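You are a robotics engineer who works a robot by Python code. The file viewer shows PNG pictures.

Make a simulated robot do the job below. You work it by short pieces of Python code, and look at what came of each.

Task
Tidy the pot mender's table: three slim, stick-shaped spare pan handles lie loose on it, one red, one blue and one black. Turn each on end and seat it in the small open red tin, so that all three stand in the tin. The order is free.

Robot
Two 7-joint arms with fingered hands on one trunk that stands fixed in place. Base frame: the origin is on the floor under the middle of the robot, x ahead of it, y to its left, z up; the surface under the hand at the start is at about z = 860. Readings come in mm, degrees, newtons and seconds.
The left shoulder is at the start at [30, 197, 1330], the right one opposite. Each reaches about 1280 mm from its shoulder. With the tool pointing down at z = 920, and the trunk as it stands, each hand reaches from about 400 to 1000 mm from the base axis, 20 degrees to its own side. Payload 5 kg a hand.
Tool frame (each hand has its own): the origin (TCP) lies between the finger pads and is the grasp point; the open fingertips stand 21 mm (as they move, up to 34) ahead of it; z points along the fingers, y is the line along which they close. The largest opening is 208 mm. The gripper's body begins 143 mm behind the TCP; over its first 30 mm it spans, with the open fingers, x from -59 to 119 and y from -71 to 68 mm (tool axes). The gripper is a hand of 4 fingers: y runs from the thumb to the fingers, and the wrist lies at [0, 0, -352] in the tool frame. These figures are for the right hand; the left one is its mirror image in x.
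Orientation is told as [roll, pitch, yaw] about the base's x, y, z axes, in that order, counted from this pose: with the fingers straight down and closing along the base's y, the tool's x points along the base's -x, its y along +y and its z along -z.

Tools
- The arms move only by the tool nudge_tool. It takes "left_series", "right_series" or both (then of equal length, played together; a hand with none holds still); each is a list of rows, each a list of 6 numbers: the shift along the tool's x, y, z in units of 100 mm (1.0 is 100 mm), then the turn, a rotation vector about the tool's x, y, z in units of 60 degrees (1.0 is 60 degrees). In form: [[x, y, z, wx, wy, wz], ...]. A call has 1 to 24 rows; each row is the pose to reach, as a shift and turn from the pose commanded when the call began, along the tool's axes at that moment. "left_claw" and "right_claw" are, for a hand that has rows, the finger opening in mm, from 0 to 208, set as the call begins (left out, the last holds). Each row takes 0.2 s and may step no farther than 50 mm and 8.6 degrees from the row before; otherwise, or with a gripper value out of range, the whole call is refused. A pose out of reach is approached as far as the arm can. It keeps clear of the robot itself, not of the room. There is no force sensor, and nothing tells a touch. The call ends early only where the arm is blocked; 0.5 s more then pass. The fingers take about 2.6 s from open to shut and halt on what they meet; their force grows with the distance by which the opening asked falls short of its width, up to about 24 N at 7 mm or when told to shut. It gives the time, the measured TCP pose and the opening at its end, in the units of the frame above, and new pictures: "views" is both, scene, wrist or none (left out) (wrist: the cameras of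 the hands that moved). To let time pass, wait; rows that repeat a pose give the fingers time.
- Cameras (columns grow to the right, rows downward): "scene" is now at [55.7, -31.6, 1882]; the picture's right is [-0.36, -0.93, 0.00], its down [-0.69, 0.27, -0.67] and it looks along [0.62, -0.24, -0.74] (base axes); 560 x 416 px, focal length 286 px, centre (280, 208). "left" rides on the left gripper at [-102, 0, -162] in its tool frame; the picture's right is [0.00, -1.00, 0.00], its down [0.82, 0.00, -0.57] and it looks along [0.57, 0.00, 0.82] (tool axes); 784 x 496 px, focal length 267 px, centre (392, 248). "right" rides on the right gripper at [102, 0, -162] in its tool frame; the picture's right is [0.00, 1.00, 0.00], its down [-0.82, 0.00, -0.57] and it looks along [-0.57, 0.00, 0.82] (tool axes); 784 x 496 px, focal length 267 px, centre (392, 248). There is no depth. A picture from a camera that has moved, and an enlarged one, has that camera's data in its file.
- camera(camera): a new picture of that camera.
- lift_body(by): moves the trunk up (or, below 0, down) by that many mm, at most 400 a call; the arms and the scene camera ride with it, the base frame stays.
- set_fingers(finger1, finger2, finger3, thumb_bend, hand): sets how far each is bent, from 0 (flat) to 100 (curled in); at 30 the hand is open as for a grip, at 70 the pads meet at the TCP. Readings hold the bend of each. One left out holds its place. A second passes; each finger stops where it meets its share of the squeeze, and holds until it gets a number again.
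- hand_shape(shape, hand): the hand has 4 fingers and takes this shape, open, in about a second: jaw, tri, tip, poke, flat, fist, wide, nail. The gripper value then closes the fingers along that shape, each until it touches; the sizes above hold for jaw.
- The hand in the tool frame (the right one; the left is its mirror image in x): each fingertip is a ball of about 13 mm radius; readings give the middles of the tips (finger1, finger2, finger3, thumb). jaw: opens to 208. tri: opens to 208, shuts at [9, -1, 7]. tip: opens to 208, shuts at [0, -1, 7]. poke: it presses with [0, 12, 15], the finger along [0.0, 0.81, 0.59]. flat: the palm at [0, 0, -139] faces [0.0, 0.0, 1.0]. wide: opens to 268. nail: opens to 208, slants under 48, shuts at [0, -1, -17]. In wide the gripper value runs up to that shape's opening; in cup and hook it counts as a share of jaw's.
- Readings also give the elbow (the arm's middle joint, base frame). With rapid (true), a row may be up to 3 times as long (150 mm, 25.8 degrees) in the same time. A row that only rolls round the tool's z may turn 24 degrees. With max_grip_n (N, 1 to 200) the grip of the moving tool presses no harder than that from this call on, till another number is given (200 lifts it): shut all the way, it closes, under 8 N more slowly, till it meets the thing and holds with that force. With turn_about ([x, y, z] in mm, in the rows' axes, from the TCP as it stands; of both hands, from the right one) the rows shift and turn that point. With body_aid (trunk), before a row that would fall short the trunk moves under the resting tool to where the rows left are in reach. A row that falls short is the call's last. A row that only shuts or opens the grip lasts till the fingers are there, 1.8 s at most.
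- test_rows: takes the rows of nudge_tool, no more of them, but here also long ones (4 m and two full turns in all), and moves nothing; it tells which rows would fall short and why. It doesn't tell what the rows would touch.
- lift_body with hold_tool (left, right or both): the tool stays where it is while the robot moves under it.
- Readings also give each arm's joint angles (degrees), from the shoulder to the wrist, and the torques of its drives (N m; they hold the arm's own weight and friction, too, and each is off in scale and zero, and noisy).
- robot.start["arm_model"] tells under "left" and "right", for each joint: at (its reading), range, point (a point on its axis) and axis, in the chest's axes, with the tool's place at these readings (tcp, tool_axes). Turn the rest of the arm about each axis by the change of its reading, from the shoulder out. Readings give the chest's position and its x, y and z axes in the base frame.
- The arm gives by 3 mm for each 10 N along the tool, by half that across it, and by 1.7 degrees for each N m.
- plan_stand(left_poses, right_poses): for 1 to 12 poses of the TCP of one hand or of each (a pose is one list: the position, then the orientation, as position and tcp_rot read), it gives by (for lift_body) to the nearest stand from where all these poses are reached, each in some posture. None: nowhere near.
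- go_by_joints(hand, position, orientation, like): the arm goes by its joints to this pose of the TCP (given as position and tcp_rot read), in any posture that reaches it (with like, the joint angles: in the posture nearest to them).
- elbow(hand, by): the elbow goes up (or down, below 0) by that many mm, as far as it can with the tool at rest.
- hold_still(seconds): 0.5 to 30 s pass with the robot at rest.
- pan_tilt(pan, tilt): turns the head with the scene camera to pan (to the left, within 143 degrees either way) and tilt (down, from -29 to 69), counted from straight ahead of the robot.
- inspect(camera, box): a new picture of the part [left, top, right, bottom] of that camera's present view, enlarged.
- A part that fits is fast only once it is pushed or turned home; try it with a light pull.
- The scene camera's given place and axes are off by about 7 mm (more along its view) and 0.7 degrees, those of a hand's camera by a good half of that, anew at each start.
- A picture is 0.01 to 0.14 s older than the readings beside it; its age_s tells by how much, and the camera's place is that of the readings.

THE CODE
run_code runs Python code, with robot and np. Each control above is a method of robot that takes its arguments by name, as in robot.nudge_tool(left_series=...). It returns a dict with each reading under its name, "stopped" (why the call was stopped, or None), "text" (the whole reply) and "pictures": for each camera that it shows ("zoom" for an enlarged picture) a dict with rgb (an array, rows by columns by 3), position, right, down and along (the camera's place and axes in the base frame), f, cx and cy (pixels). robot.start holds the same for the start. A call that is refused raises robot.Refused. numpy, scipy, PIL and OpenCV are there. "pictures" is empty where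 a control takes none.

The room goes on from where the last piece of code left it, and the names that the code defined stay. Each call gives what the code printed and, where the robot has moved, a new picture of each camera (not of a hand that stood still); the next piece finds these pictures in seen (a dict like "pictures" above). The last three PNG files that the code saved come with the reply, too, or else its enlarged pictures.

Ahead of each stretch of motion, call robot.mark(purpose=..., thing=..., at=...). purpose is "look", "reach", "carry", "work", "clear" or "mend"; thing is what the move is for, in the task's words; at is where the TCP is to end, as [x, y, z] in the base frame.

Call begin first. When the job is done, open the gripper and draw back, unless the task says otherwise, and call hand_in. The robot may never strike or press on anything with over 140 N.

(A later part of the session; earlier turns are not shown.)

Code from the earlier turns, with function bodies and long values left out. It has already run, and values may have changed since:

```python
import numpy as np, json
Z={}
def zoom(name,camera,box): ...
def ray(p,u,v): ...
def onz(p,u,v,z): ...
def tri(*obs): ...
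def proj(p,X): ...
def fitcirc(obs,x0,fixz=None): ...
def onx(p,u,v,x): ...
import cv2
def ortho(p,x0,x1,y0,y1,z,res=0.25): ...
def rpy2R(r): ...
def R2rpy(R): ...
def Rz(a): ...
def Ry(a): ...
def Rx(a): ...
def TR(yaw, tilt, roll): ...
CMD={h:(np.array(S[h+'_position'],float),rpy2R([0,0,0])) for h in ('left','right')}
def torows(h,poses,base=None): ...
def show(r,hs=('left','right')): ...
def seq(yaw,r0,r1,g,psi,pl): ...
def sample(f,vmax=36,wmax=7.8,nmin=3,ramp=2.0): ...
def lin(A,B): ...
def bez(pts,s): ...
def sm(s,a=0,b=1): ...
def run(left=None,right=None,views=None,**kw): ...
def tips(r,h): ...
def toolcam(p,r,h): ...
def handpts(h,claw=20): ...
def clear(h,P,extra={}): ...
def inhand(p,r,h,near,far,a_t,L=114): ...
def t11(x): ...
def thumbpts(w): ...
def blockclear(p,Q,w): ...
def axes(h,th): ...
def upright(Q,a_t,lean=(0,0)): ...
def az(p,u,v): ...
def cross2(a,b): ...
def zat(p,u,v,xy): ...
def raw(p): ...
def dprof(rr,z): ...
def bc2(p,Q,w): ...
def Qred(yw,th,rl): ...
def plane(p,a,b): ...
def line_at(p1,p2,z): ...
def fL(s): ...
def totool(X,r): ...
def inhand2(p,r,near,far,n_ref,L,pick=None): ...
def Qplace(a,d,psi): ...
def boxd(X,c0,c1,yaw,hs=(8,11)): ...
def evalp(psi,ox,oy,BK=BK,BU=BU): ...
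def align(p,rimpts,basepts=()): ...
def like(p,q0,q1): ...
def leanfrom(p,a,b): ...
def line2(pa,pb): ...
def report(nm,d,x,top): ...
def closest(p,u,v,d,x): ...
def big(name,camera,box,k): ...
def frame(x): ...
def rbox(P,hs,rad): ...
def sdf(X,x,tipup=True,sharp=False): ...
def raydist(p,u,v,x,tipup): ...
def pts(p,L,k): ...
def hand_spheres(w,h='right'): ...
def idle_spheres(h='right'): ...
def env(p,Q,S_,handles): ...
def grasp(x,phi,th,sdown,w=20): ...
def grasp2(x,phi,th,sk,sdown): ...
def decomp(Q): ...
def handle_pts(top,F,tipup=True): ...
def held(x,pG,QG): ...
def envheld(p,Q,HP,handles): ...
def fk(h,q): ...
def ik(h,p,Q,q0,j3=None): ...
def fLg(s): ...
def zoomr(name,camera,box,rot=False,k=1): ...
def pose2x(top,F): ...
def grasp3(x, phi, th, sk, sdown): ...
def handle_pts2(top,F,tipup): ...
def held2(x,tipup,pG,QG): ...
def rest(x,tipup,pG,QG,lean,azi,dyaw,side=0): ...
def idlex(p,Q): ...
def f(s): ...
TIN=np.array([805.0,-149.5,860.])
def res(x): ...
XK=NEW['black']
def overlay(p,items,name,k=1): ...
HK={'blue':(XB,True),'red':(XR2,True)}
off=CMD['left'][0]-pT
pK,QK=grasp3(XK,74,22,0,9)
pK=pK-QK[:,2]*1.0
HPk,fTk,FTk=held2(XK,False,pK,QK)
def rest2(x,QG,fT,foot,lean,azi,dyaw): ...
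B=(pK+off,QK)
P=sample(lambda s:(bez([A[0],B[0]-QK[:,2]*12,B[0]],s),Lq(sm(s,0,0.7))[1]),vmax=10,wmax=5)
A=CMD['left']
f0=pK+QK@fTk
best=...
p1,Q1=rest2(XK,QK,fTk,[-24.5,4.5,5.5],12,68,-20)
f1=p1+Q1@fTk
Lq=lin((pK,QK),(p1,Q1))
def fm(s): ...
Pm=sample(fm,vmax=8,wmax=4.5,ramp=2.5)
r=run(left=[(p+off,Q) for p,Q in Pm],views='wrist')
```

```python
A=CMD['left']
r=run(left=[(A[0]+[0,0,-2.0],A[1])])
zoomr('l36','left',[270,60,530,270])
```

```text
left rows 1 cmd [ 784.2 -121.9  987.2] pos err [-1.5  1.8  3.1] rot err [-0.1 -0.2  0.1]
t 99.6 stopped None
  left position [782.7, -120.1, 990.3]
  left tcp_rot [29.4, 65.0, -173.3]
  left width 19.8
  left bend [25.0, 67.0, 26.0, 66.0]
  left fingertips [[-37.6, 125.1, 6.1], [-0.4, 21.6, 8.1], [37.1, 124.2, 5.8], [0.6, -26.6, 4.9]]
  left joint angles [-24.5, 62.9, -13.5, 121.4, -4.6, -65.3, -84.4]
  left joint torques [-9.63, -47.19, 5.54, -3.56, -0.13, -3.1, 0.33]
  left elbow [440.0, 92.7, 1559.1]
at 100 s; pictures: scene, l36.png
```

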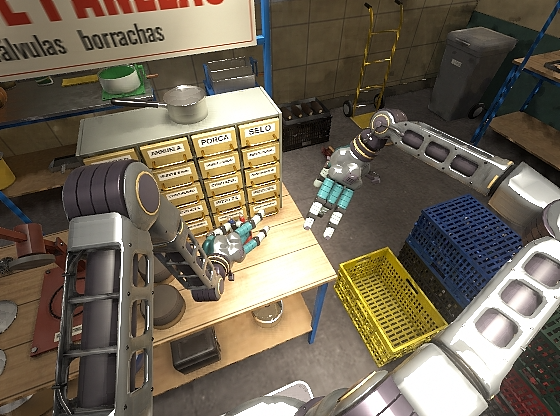

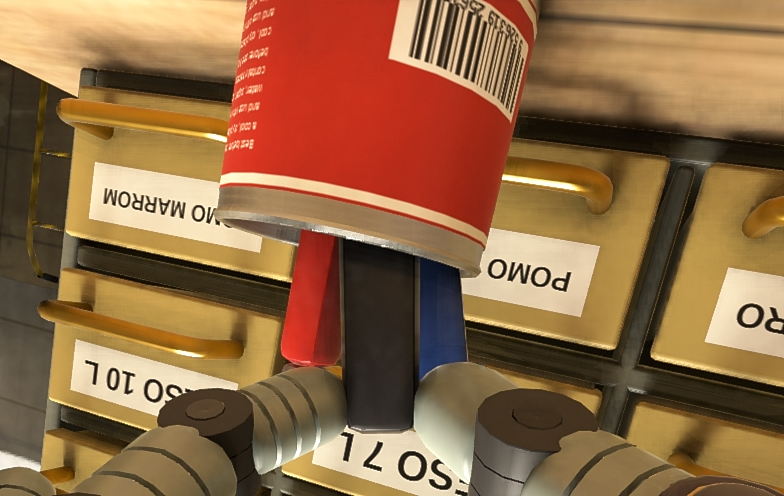

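```python
robot.mark(purpose='clear',thing='black handle',at=[715,-90,1030])
r=run(left=[CMD['left']]*3,left_claw=40,views='wrist')
zoomr('l37','left',[270,60,530,270])
zoomr('r44','right',[345,170,505,271],k=1.5)
```

```text
left rows 3 cmd [ 784.2 -121.9  987.2] pos err [-1.4  2.6  0.7] rot err [ 0. -0.  0.]
t 101.5 stopped None
  left position [782.8, -119.3, 987.9]
  left tcp_rot [29.2, 64.8, -173.5]
  left width 40.0
  left bend [1.0, 62.0, 3.0, 62.0]
  left fingertips [[-37.6, 160.6, -15.8], [0.2, 33.4, 9.5], [37.4, 157.2, -13.4], [-0.3, -35.7, 5.5]]
  left joint angles [-24.5, 62.9, -13.5, 121.4, -4.6, -65.2, -84.4]
  left joint torques [-10.63, -50.27, 5.62, -4.76, -0.07, -4.14, 0.3]
  left elbow [436.3, 92.0, 1557.9]
at 102 s; pictures: scene, left, l37.png, r44.png
```

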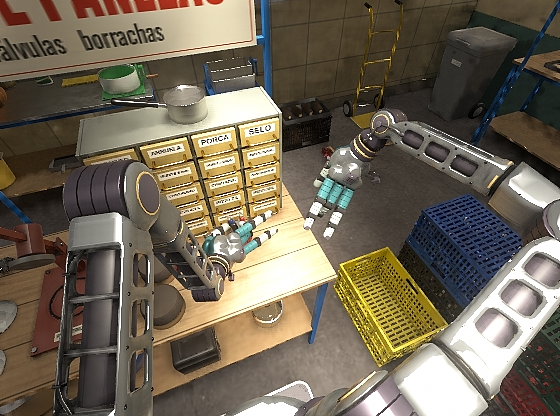

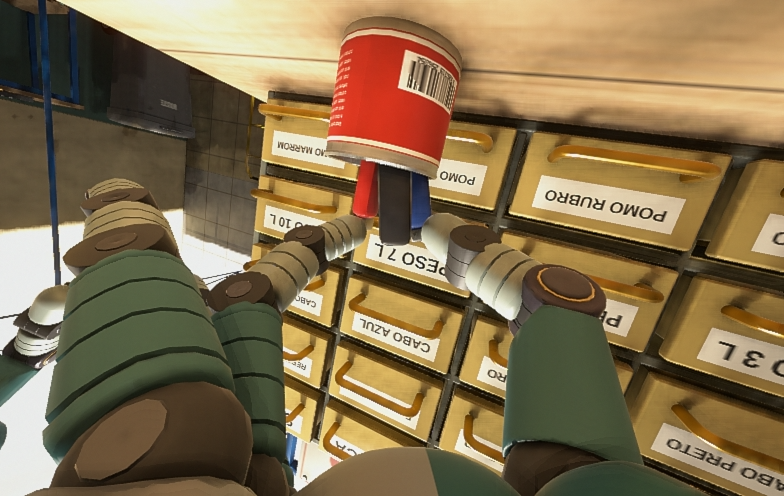

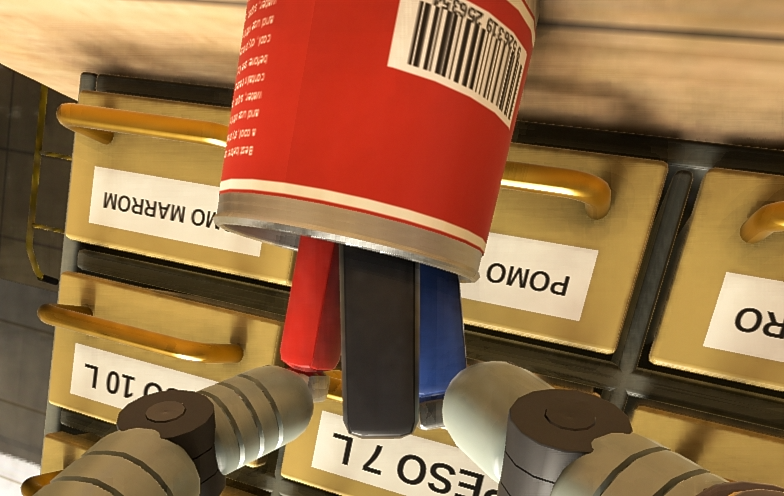

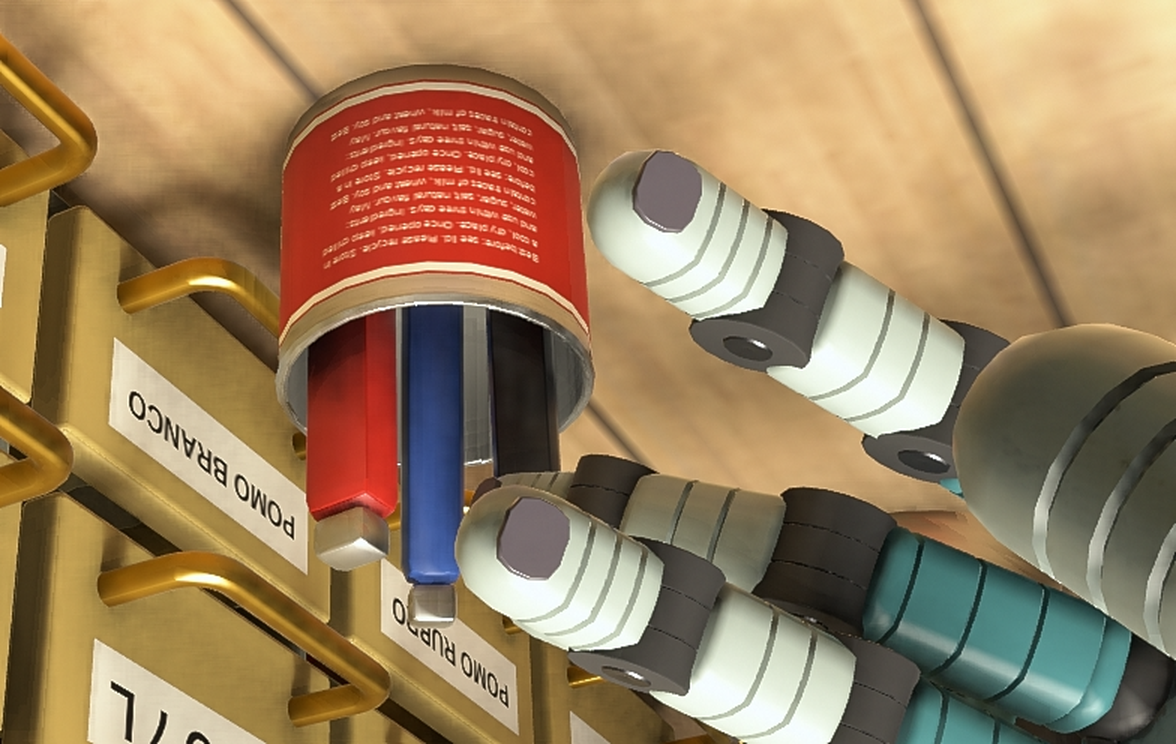

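```python
def lean2(a,b):
    M=np.array([a[0],b[0]]);v=np.linalg.solve(M,np.tan(np.radians([a[1],b[1]])));return round(float(np.degrees(np.arctan(np.linalg.norm(v)))),1),round(float(np.degrees(np.arctan2(v[1],v[0]))))
L,R_=Z['l37'],Z['r44']
print('blue',lean2(leanfrom(L,(461,285),(467,360)),leanfrom(R_,(434/1.5,312/1.5),(432/1.5,570/1.5))))
print('black',lean2(leanfrom(L,(380,265),(381,420)),leanfrom(R_,(520/1.5,330/1.5),(528/1.5,465/1.5))))
print('red',lean2(leanfrom(L,(299,240),(281,350)),leanfrom(R_,(309/1.5,355/1.5),(307/1.5,495/1.5))))
print('blue tip',tri((L,432,425),(R_,433/1.5,617/1.5)),'red tip',tri((L,312,400),(R_,352/1.5,552/1.5)))
```

```text
blue (19.6, 58)
black (12.8, 69)
red (1.1, 54)
blue tip (array([ 821.8, -111.9,  993.8]), [0.8, 0.8]) red tip (array([ 820.8, -159.9,  995.9]), [1.8, 1.8])
at 102 s; pictures: none, as the robot has not moved
```

```python
A=CMD['left'];e=decomp(A[1]);E=np.array([650,90,1110.])
robot.mark(purpose='clear',thing='black handle',at=E.tolist())
def f(s): return bez([A[0],A[0]-A[1][:,2]*110,E],s),TR(e[0],e[1]+(42-e[1])*sm(s,0.1,1),e[2])
P=sample(f,vmax=36,wmax=7,ramp=3)
XK3=pose2x(p1+Q1@fTk+Q1@FTk[:,2]*128,Q1@FTk)
print([min(env(p-off,Q,hand_spheres(min(120,40+16*i)),{'black':(XK3,False),**HK}).values()) for i,(p,Q) in enumerate(P)])
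t=robot.test_rows(left_series=torows('left',P))['text'];print(t)
if 'every row' in t:
    r=run(left=P,left_claw=120,views='both')
    zoom('s19','scene',[205,195,298,264])
    zoomr('r45','right',[345,160,505,271],k=1.5)
    c=proj(robot.camera(camera='left')['pictures']['left'],TIN+[0,0,70]);print(c)
    zoomr('l38','left',[int(c[0])-75,max(0,int(c[1])-60),int(c[0])+75,int(c[1])+60])
```

```text
[8.4, 18.3, 38.7, 66.1, 93.9, 121.5, 146.7, 155.3, 162.1, 166.1, 167.4]
every row is in reach
left fingertips at the last pose, as now bent (base frame): [[567.0, -53.0, 1123.0], [644.0, 58.0, 1109.0], [626.0, -58.0, 1168.0], [661.0, 124.0, 1101.0]]
left rows 11 cmd [ 650.   90. 1110.] pos err [-2.4  1.4  1. ] rot err [-0.2 -0.1 -0.2]
t 104.1 stopped None
  left position [647.6, 91.4, 1111.0]
  left tcp_rot [11.7, 40.8, 171.9]
  left width 120.7
  left bend [0.0, 47.0, 1.0, 47.0]
  left fingertips [[-36.9, 164.3, -19.3], [0.2, 72.0, 8.1], [37.1, 161.0, -16.6], [-0.2, -75.1, 6.3]]
  left joint angles [-21.3, 20.5, -20.8, 139.1, -19.5, -17.0, -84.4]
  left joint torques [-6.37, -30.59, 7.0, -10.48, 0.56, -2.81, 0.21]
  left elbow [226.1, 287.5, 1756.3]
s19 {'position': [54.6, -33.6, 1880.5], 'right': [-0.3632, -0.9317, -0.0003], 'down': [-0.692, 0.27, -0.6695], 'along': [0.6239, -0.243, -0.7428], 'f': 1723.2, 'cx': 451.6, 'cy': 78.5, 'age_s': 0.028, 'rgb': (416, 560, 3)}
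[297.11786905 153.12497504]
at 104 s; pictures: scene, left, s19.png, r45.png, l38.png
```

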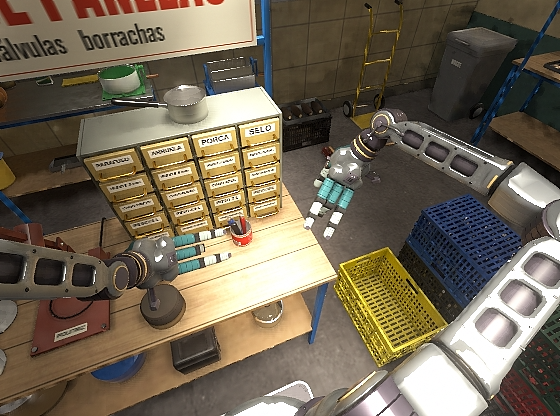

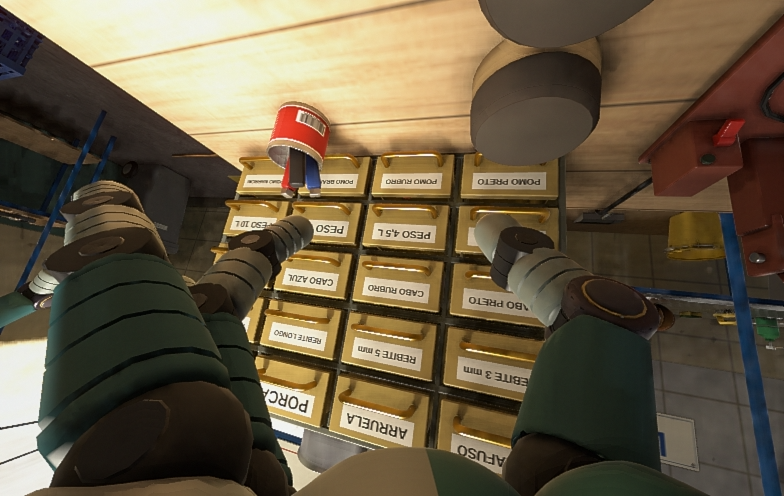

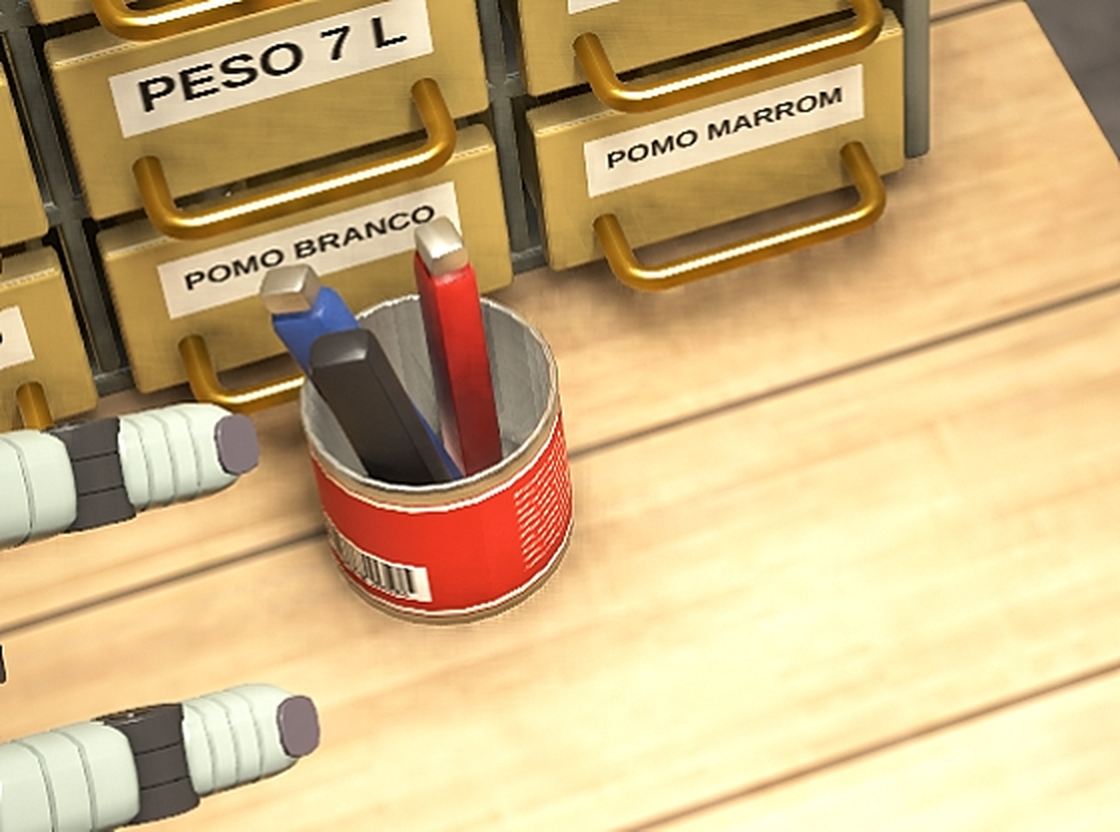

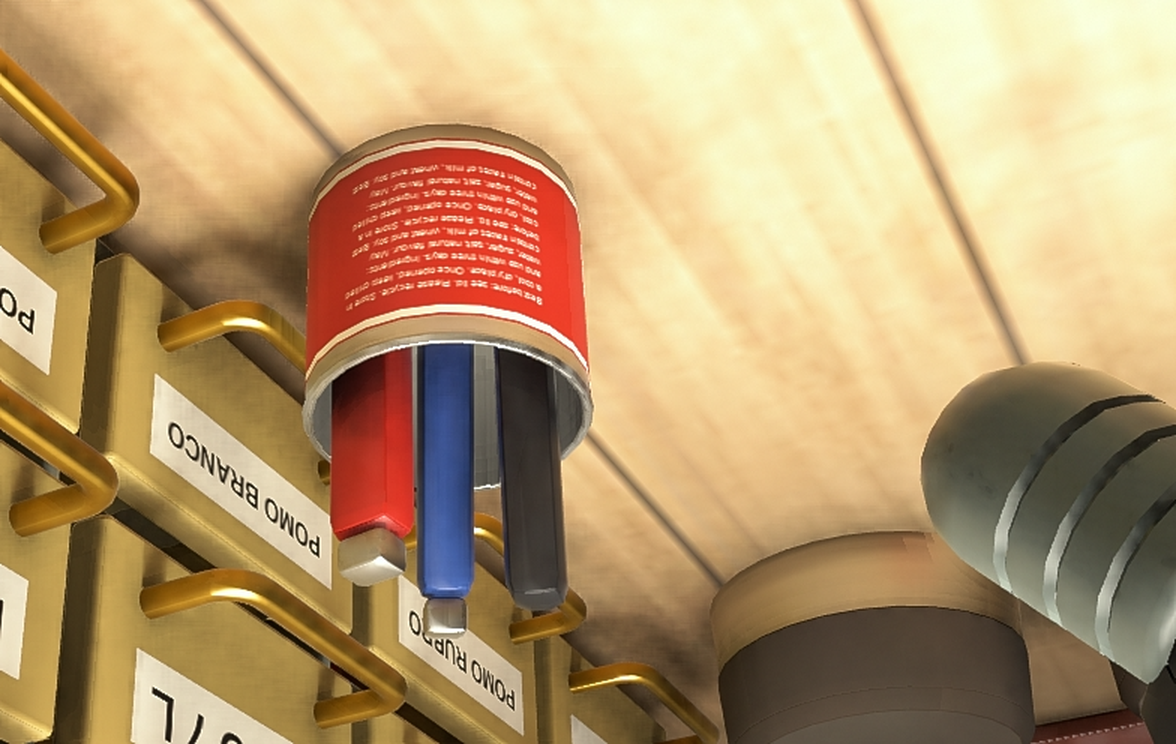

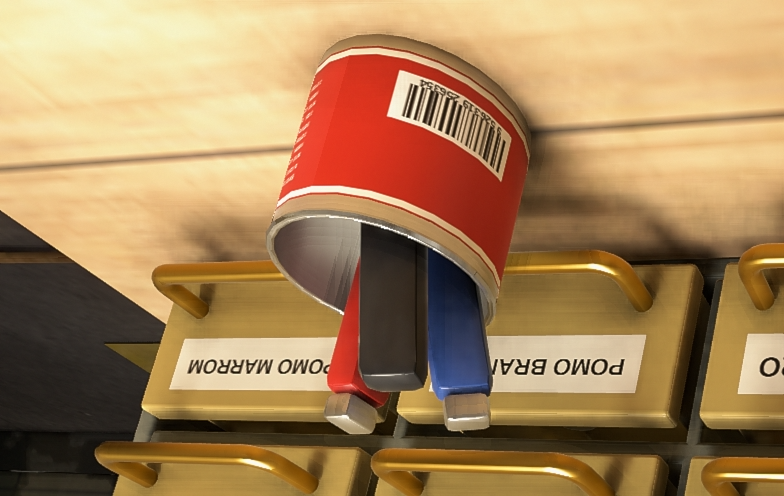

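```python
old=Z['r45']['rgb'].astype(float)
robot.hold_still(seconds=2)
zoomr('r46','right',[345,160,505,271]);print('picture change',np.abs(cv2.GaussianBlur(Z['r46']['rgb'].astype(float)-old,(0,0),2))[60:440,190:410].max())
Sg=align(Z['s19'],[(u/2,v/2) for u,v in [(302,405),(320,455),(365,480),(420,489),(490,474),(540,430),(558,375),(540,328),(490,298),(400,297)]],[(u/2,v/2) for u,v in [(345,578),(390,612),(445,625),(510,608),(555,568),(574,520)]])
Rg=align(Z['r45'],[(u/1.5,v/1.5) for u,v in [(303,415),(320,380),(380,350),(450,341),(520,351),(575,382),(593,415),(580,443),(320,452),(485,489)]],[(u/1.5,v/1.5) for u,v in [(315,195),(345,155),(400,130),(455,124),(510,135),(555,162),(577,200)]])
for nm,a,b,lean in (('red',(437,232),(373,568),1),('blue',(288,280),(446,628),20),('black',(340,345),(536,600),13)):
    x=tri((Sg,a[0]/2,a[1]/2),(Rg,b[0]/1.5,b[1]/1.5))[0]-TIN;print(nm,'top',x,'foot centre height',round(x[2]-128*np.cos(np.radians(lean)),1))
zoom('s20','scene',[60,70,330,340])
```

```text
picture change 32.66165236566211
shift [ 3.7 -0.5 -5.5] rms 0.75
shift [ 4.8  1.4 -7.3] rms 0.96
red top [ 19.3 -14.1 130.5] foot centre height 2.5
blue top [ 21.8  37.8 126.5] foot centre height 6.2
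black top [-13.5  29.  129.1] foot centre height 4.4
s20 {'position': [54.7, -33.8, 1880.5], 'right': [-0.3633, -0.9317, -0.0004], 'down': [-0.692, 0.2701, -0.6695], 'along': [0.6238, -0.2429, -0.7428], 'f': 440.9, 'cx': 411.0, 'cy': 212.6, 'age_s': 0.031, 'rgb': (416, 560, 3)}
at 106 s; pictures: scene, r46.png, s20.png
```

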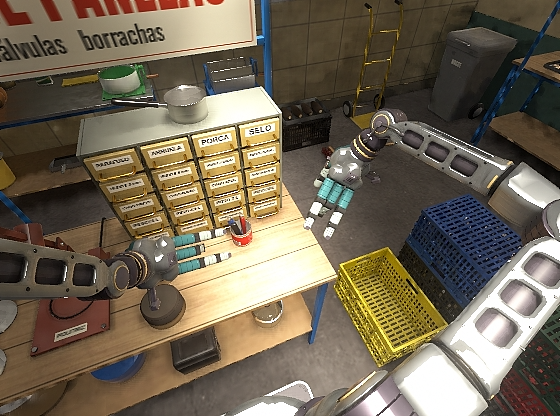

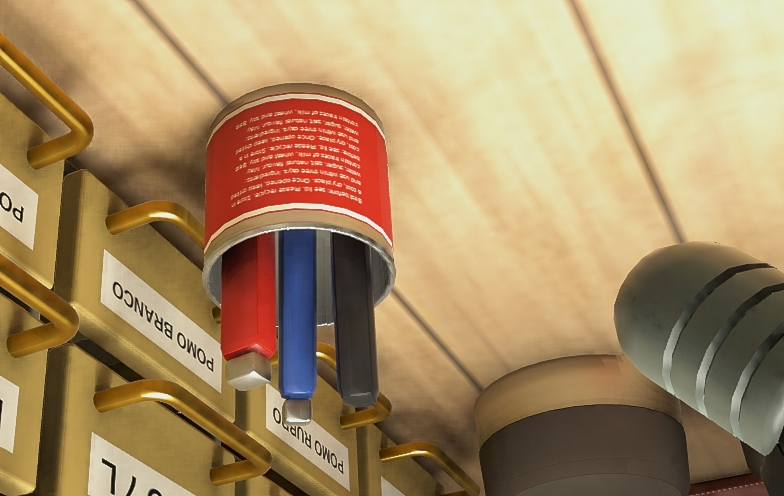

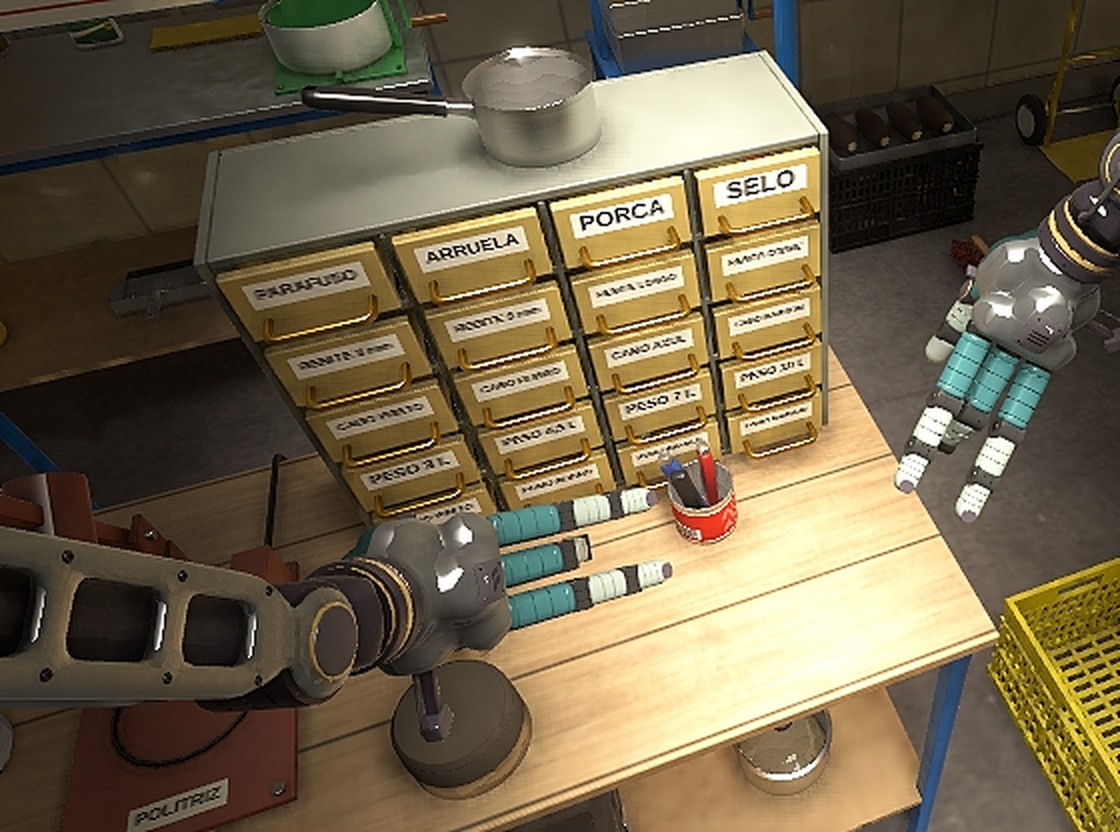

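Request:
hand_in()

```text
Handed in.
```

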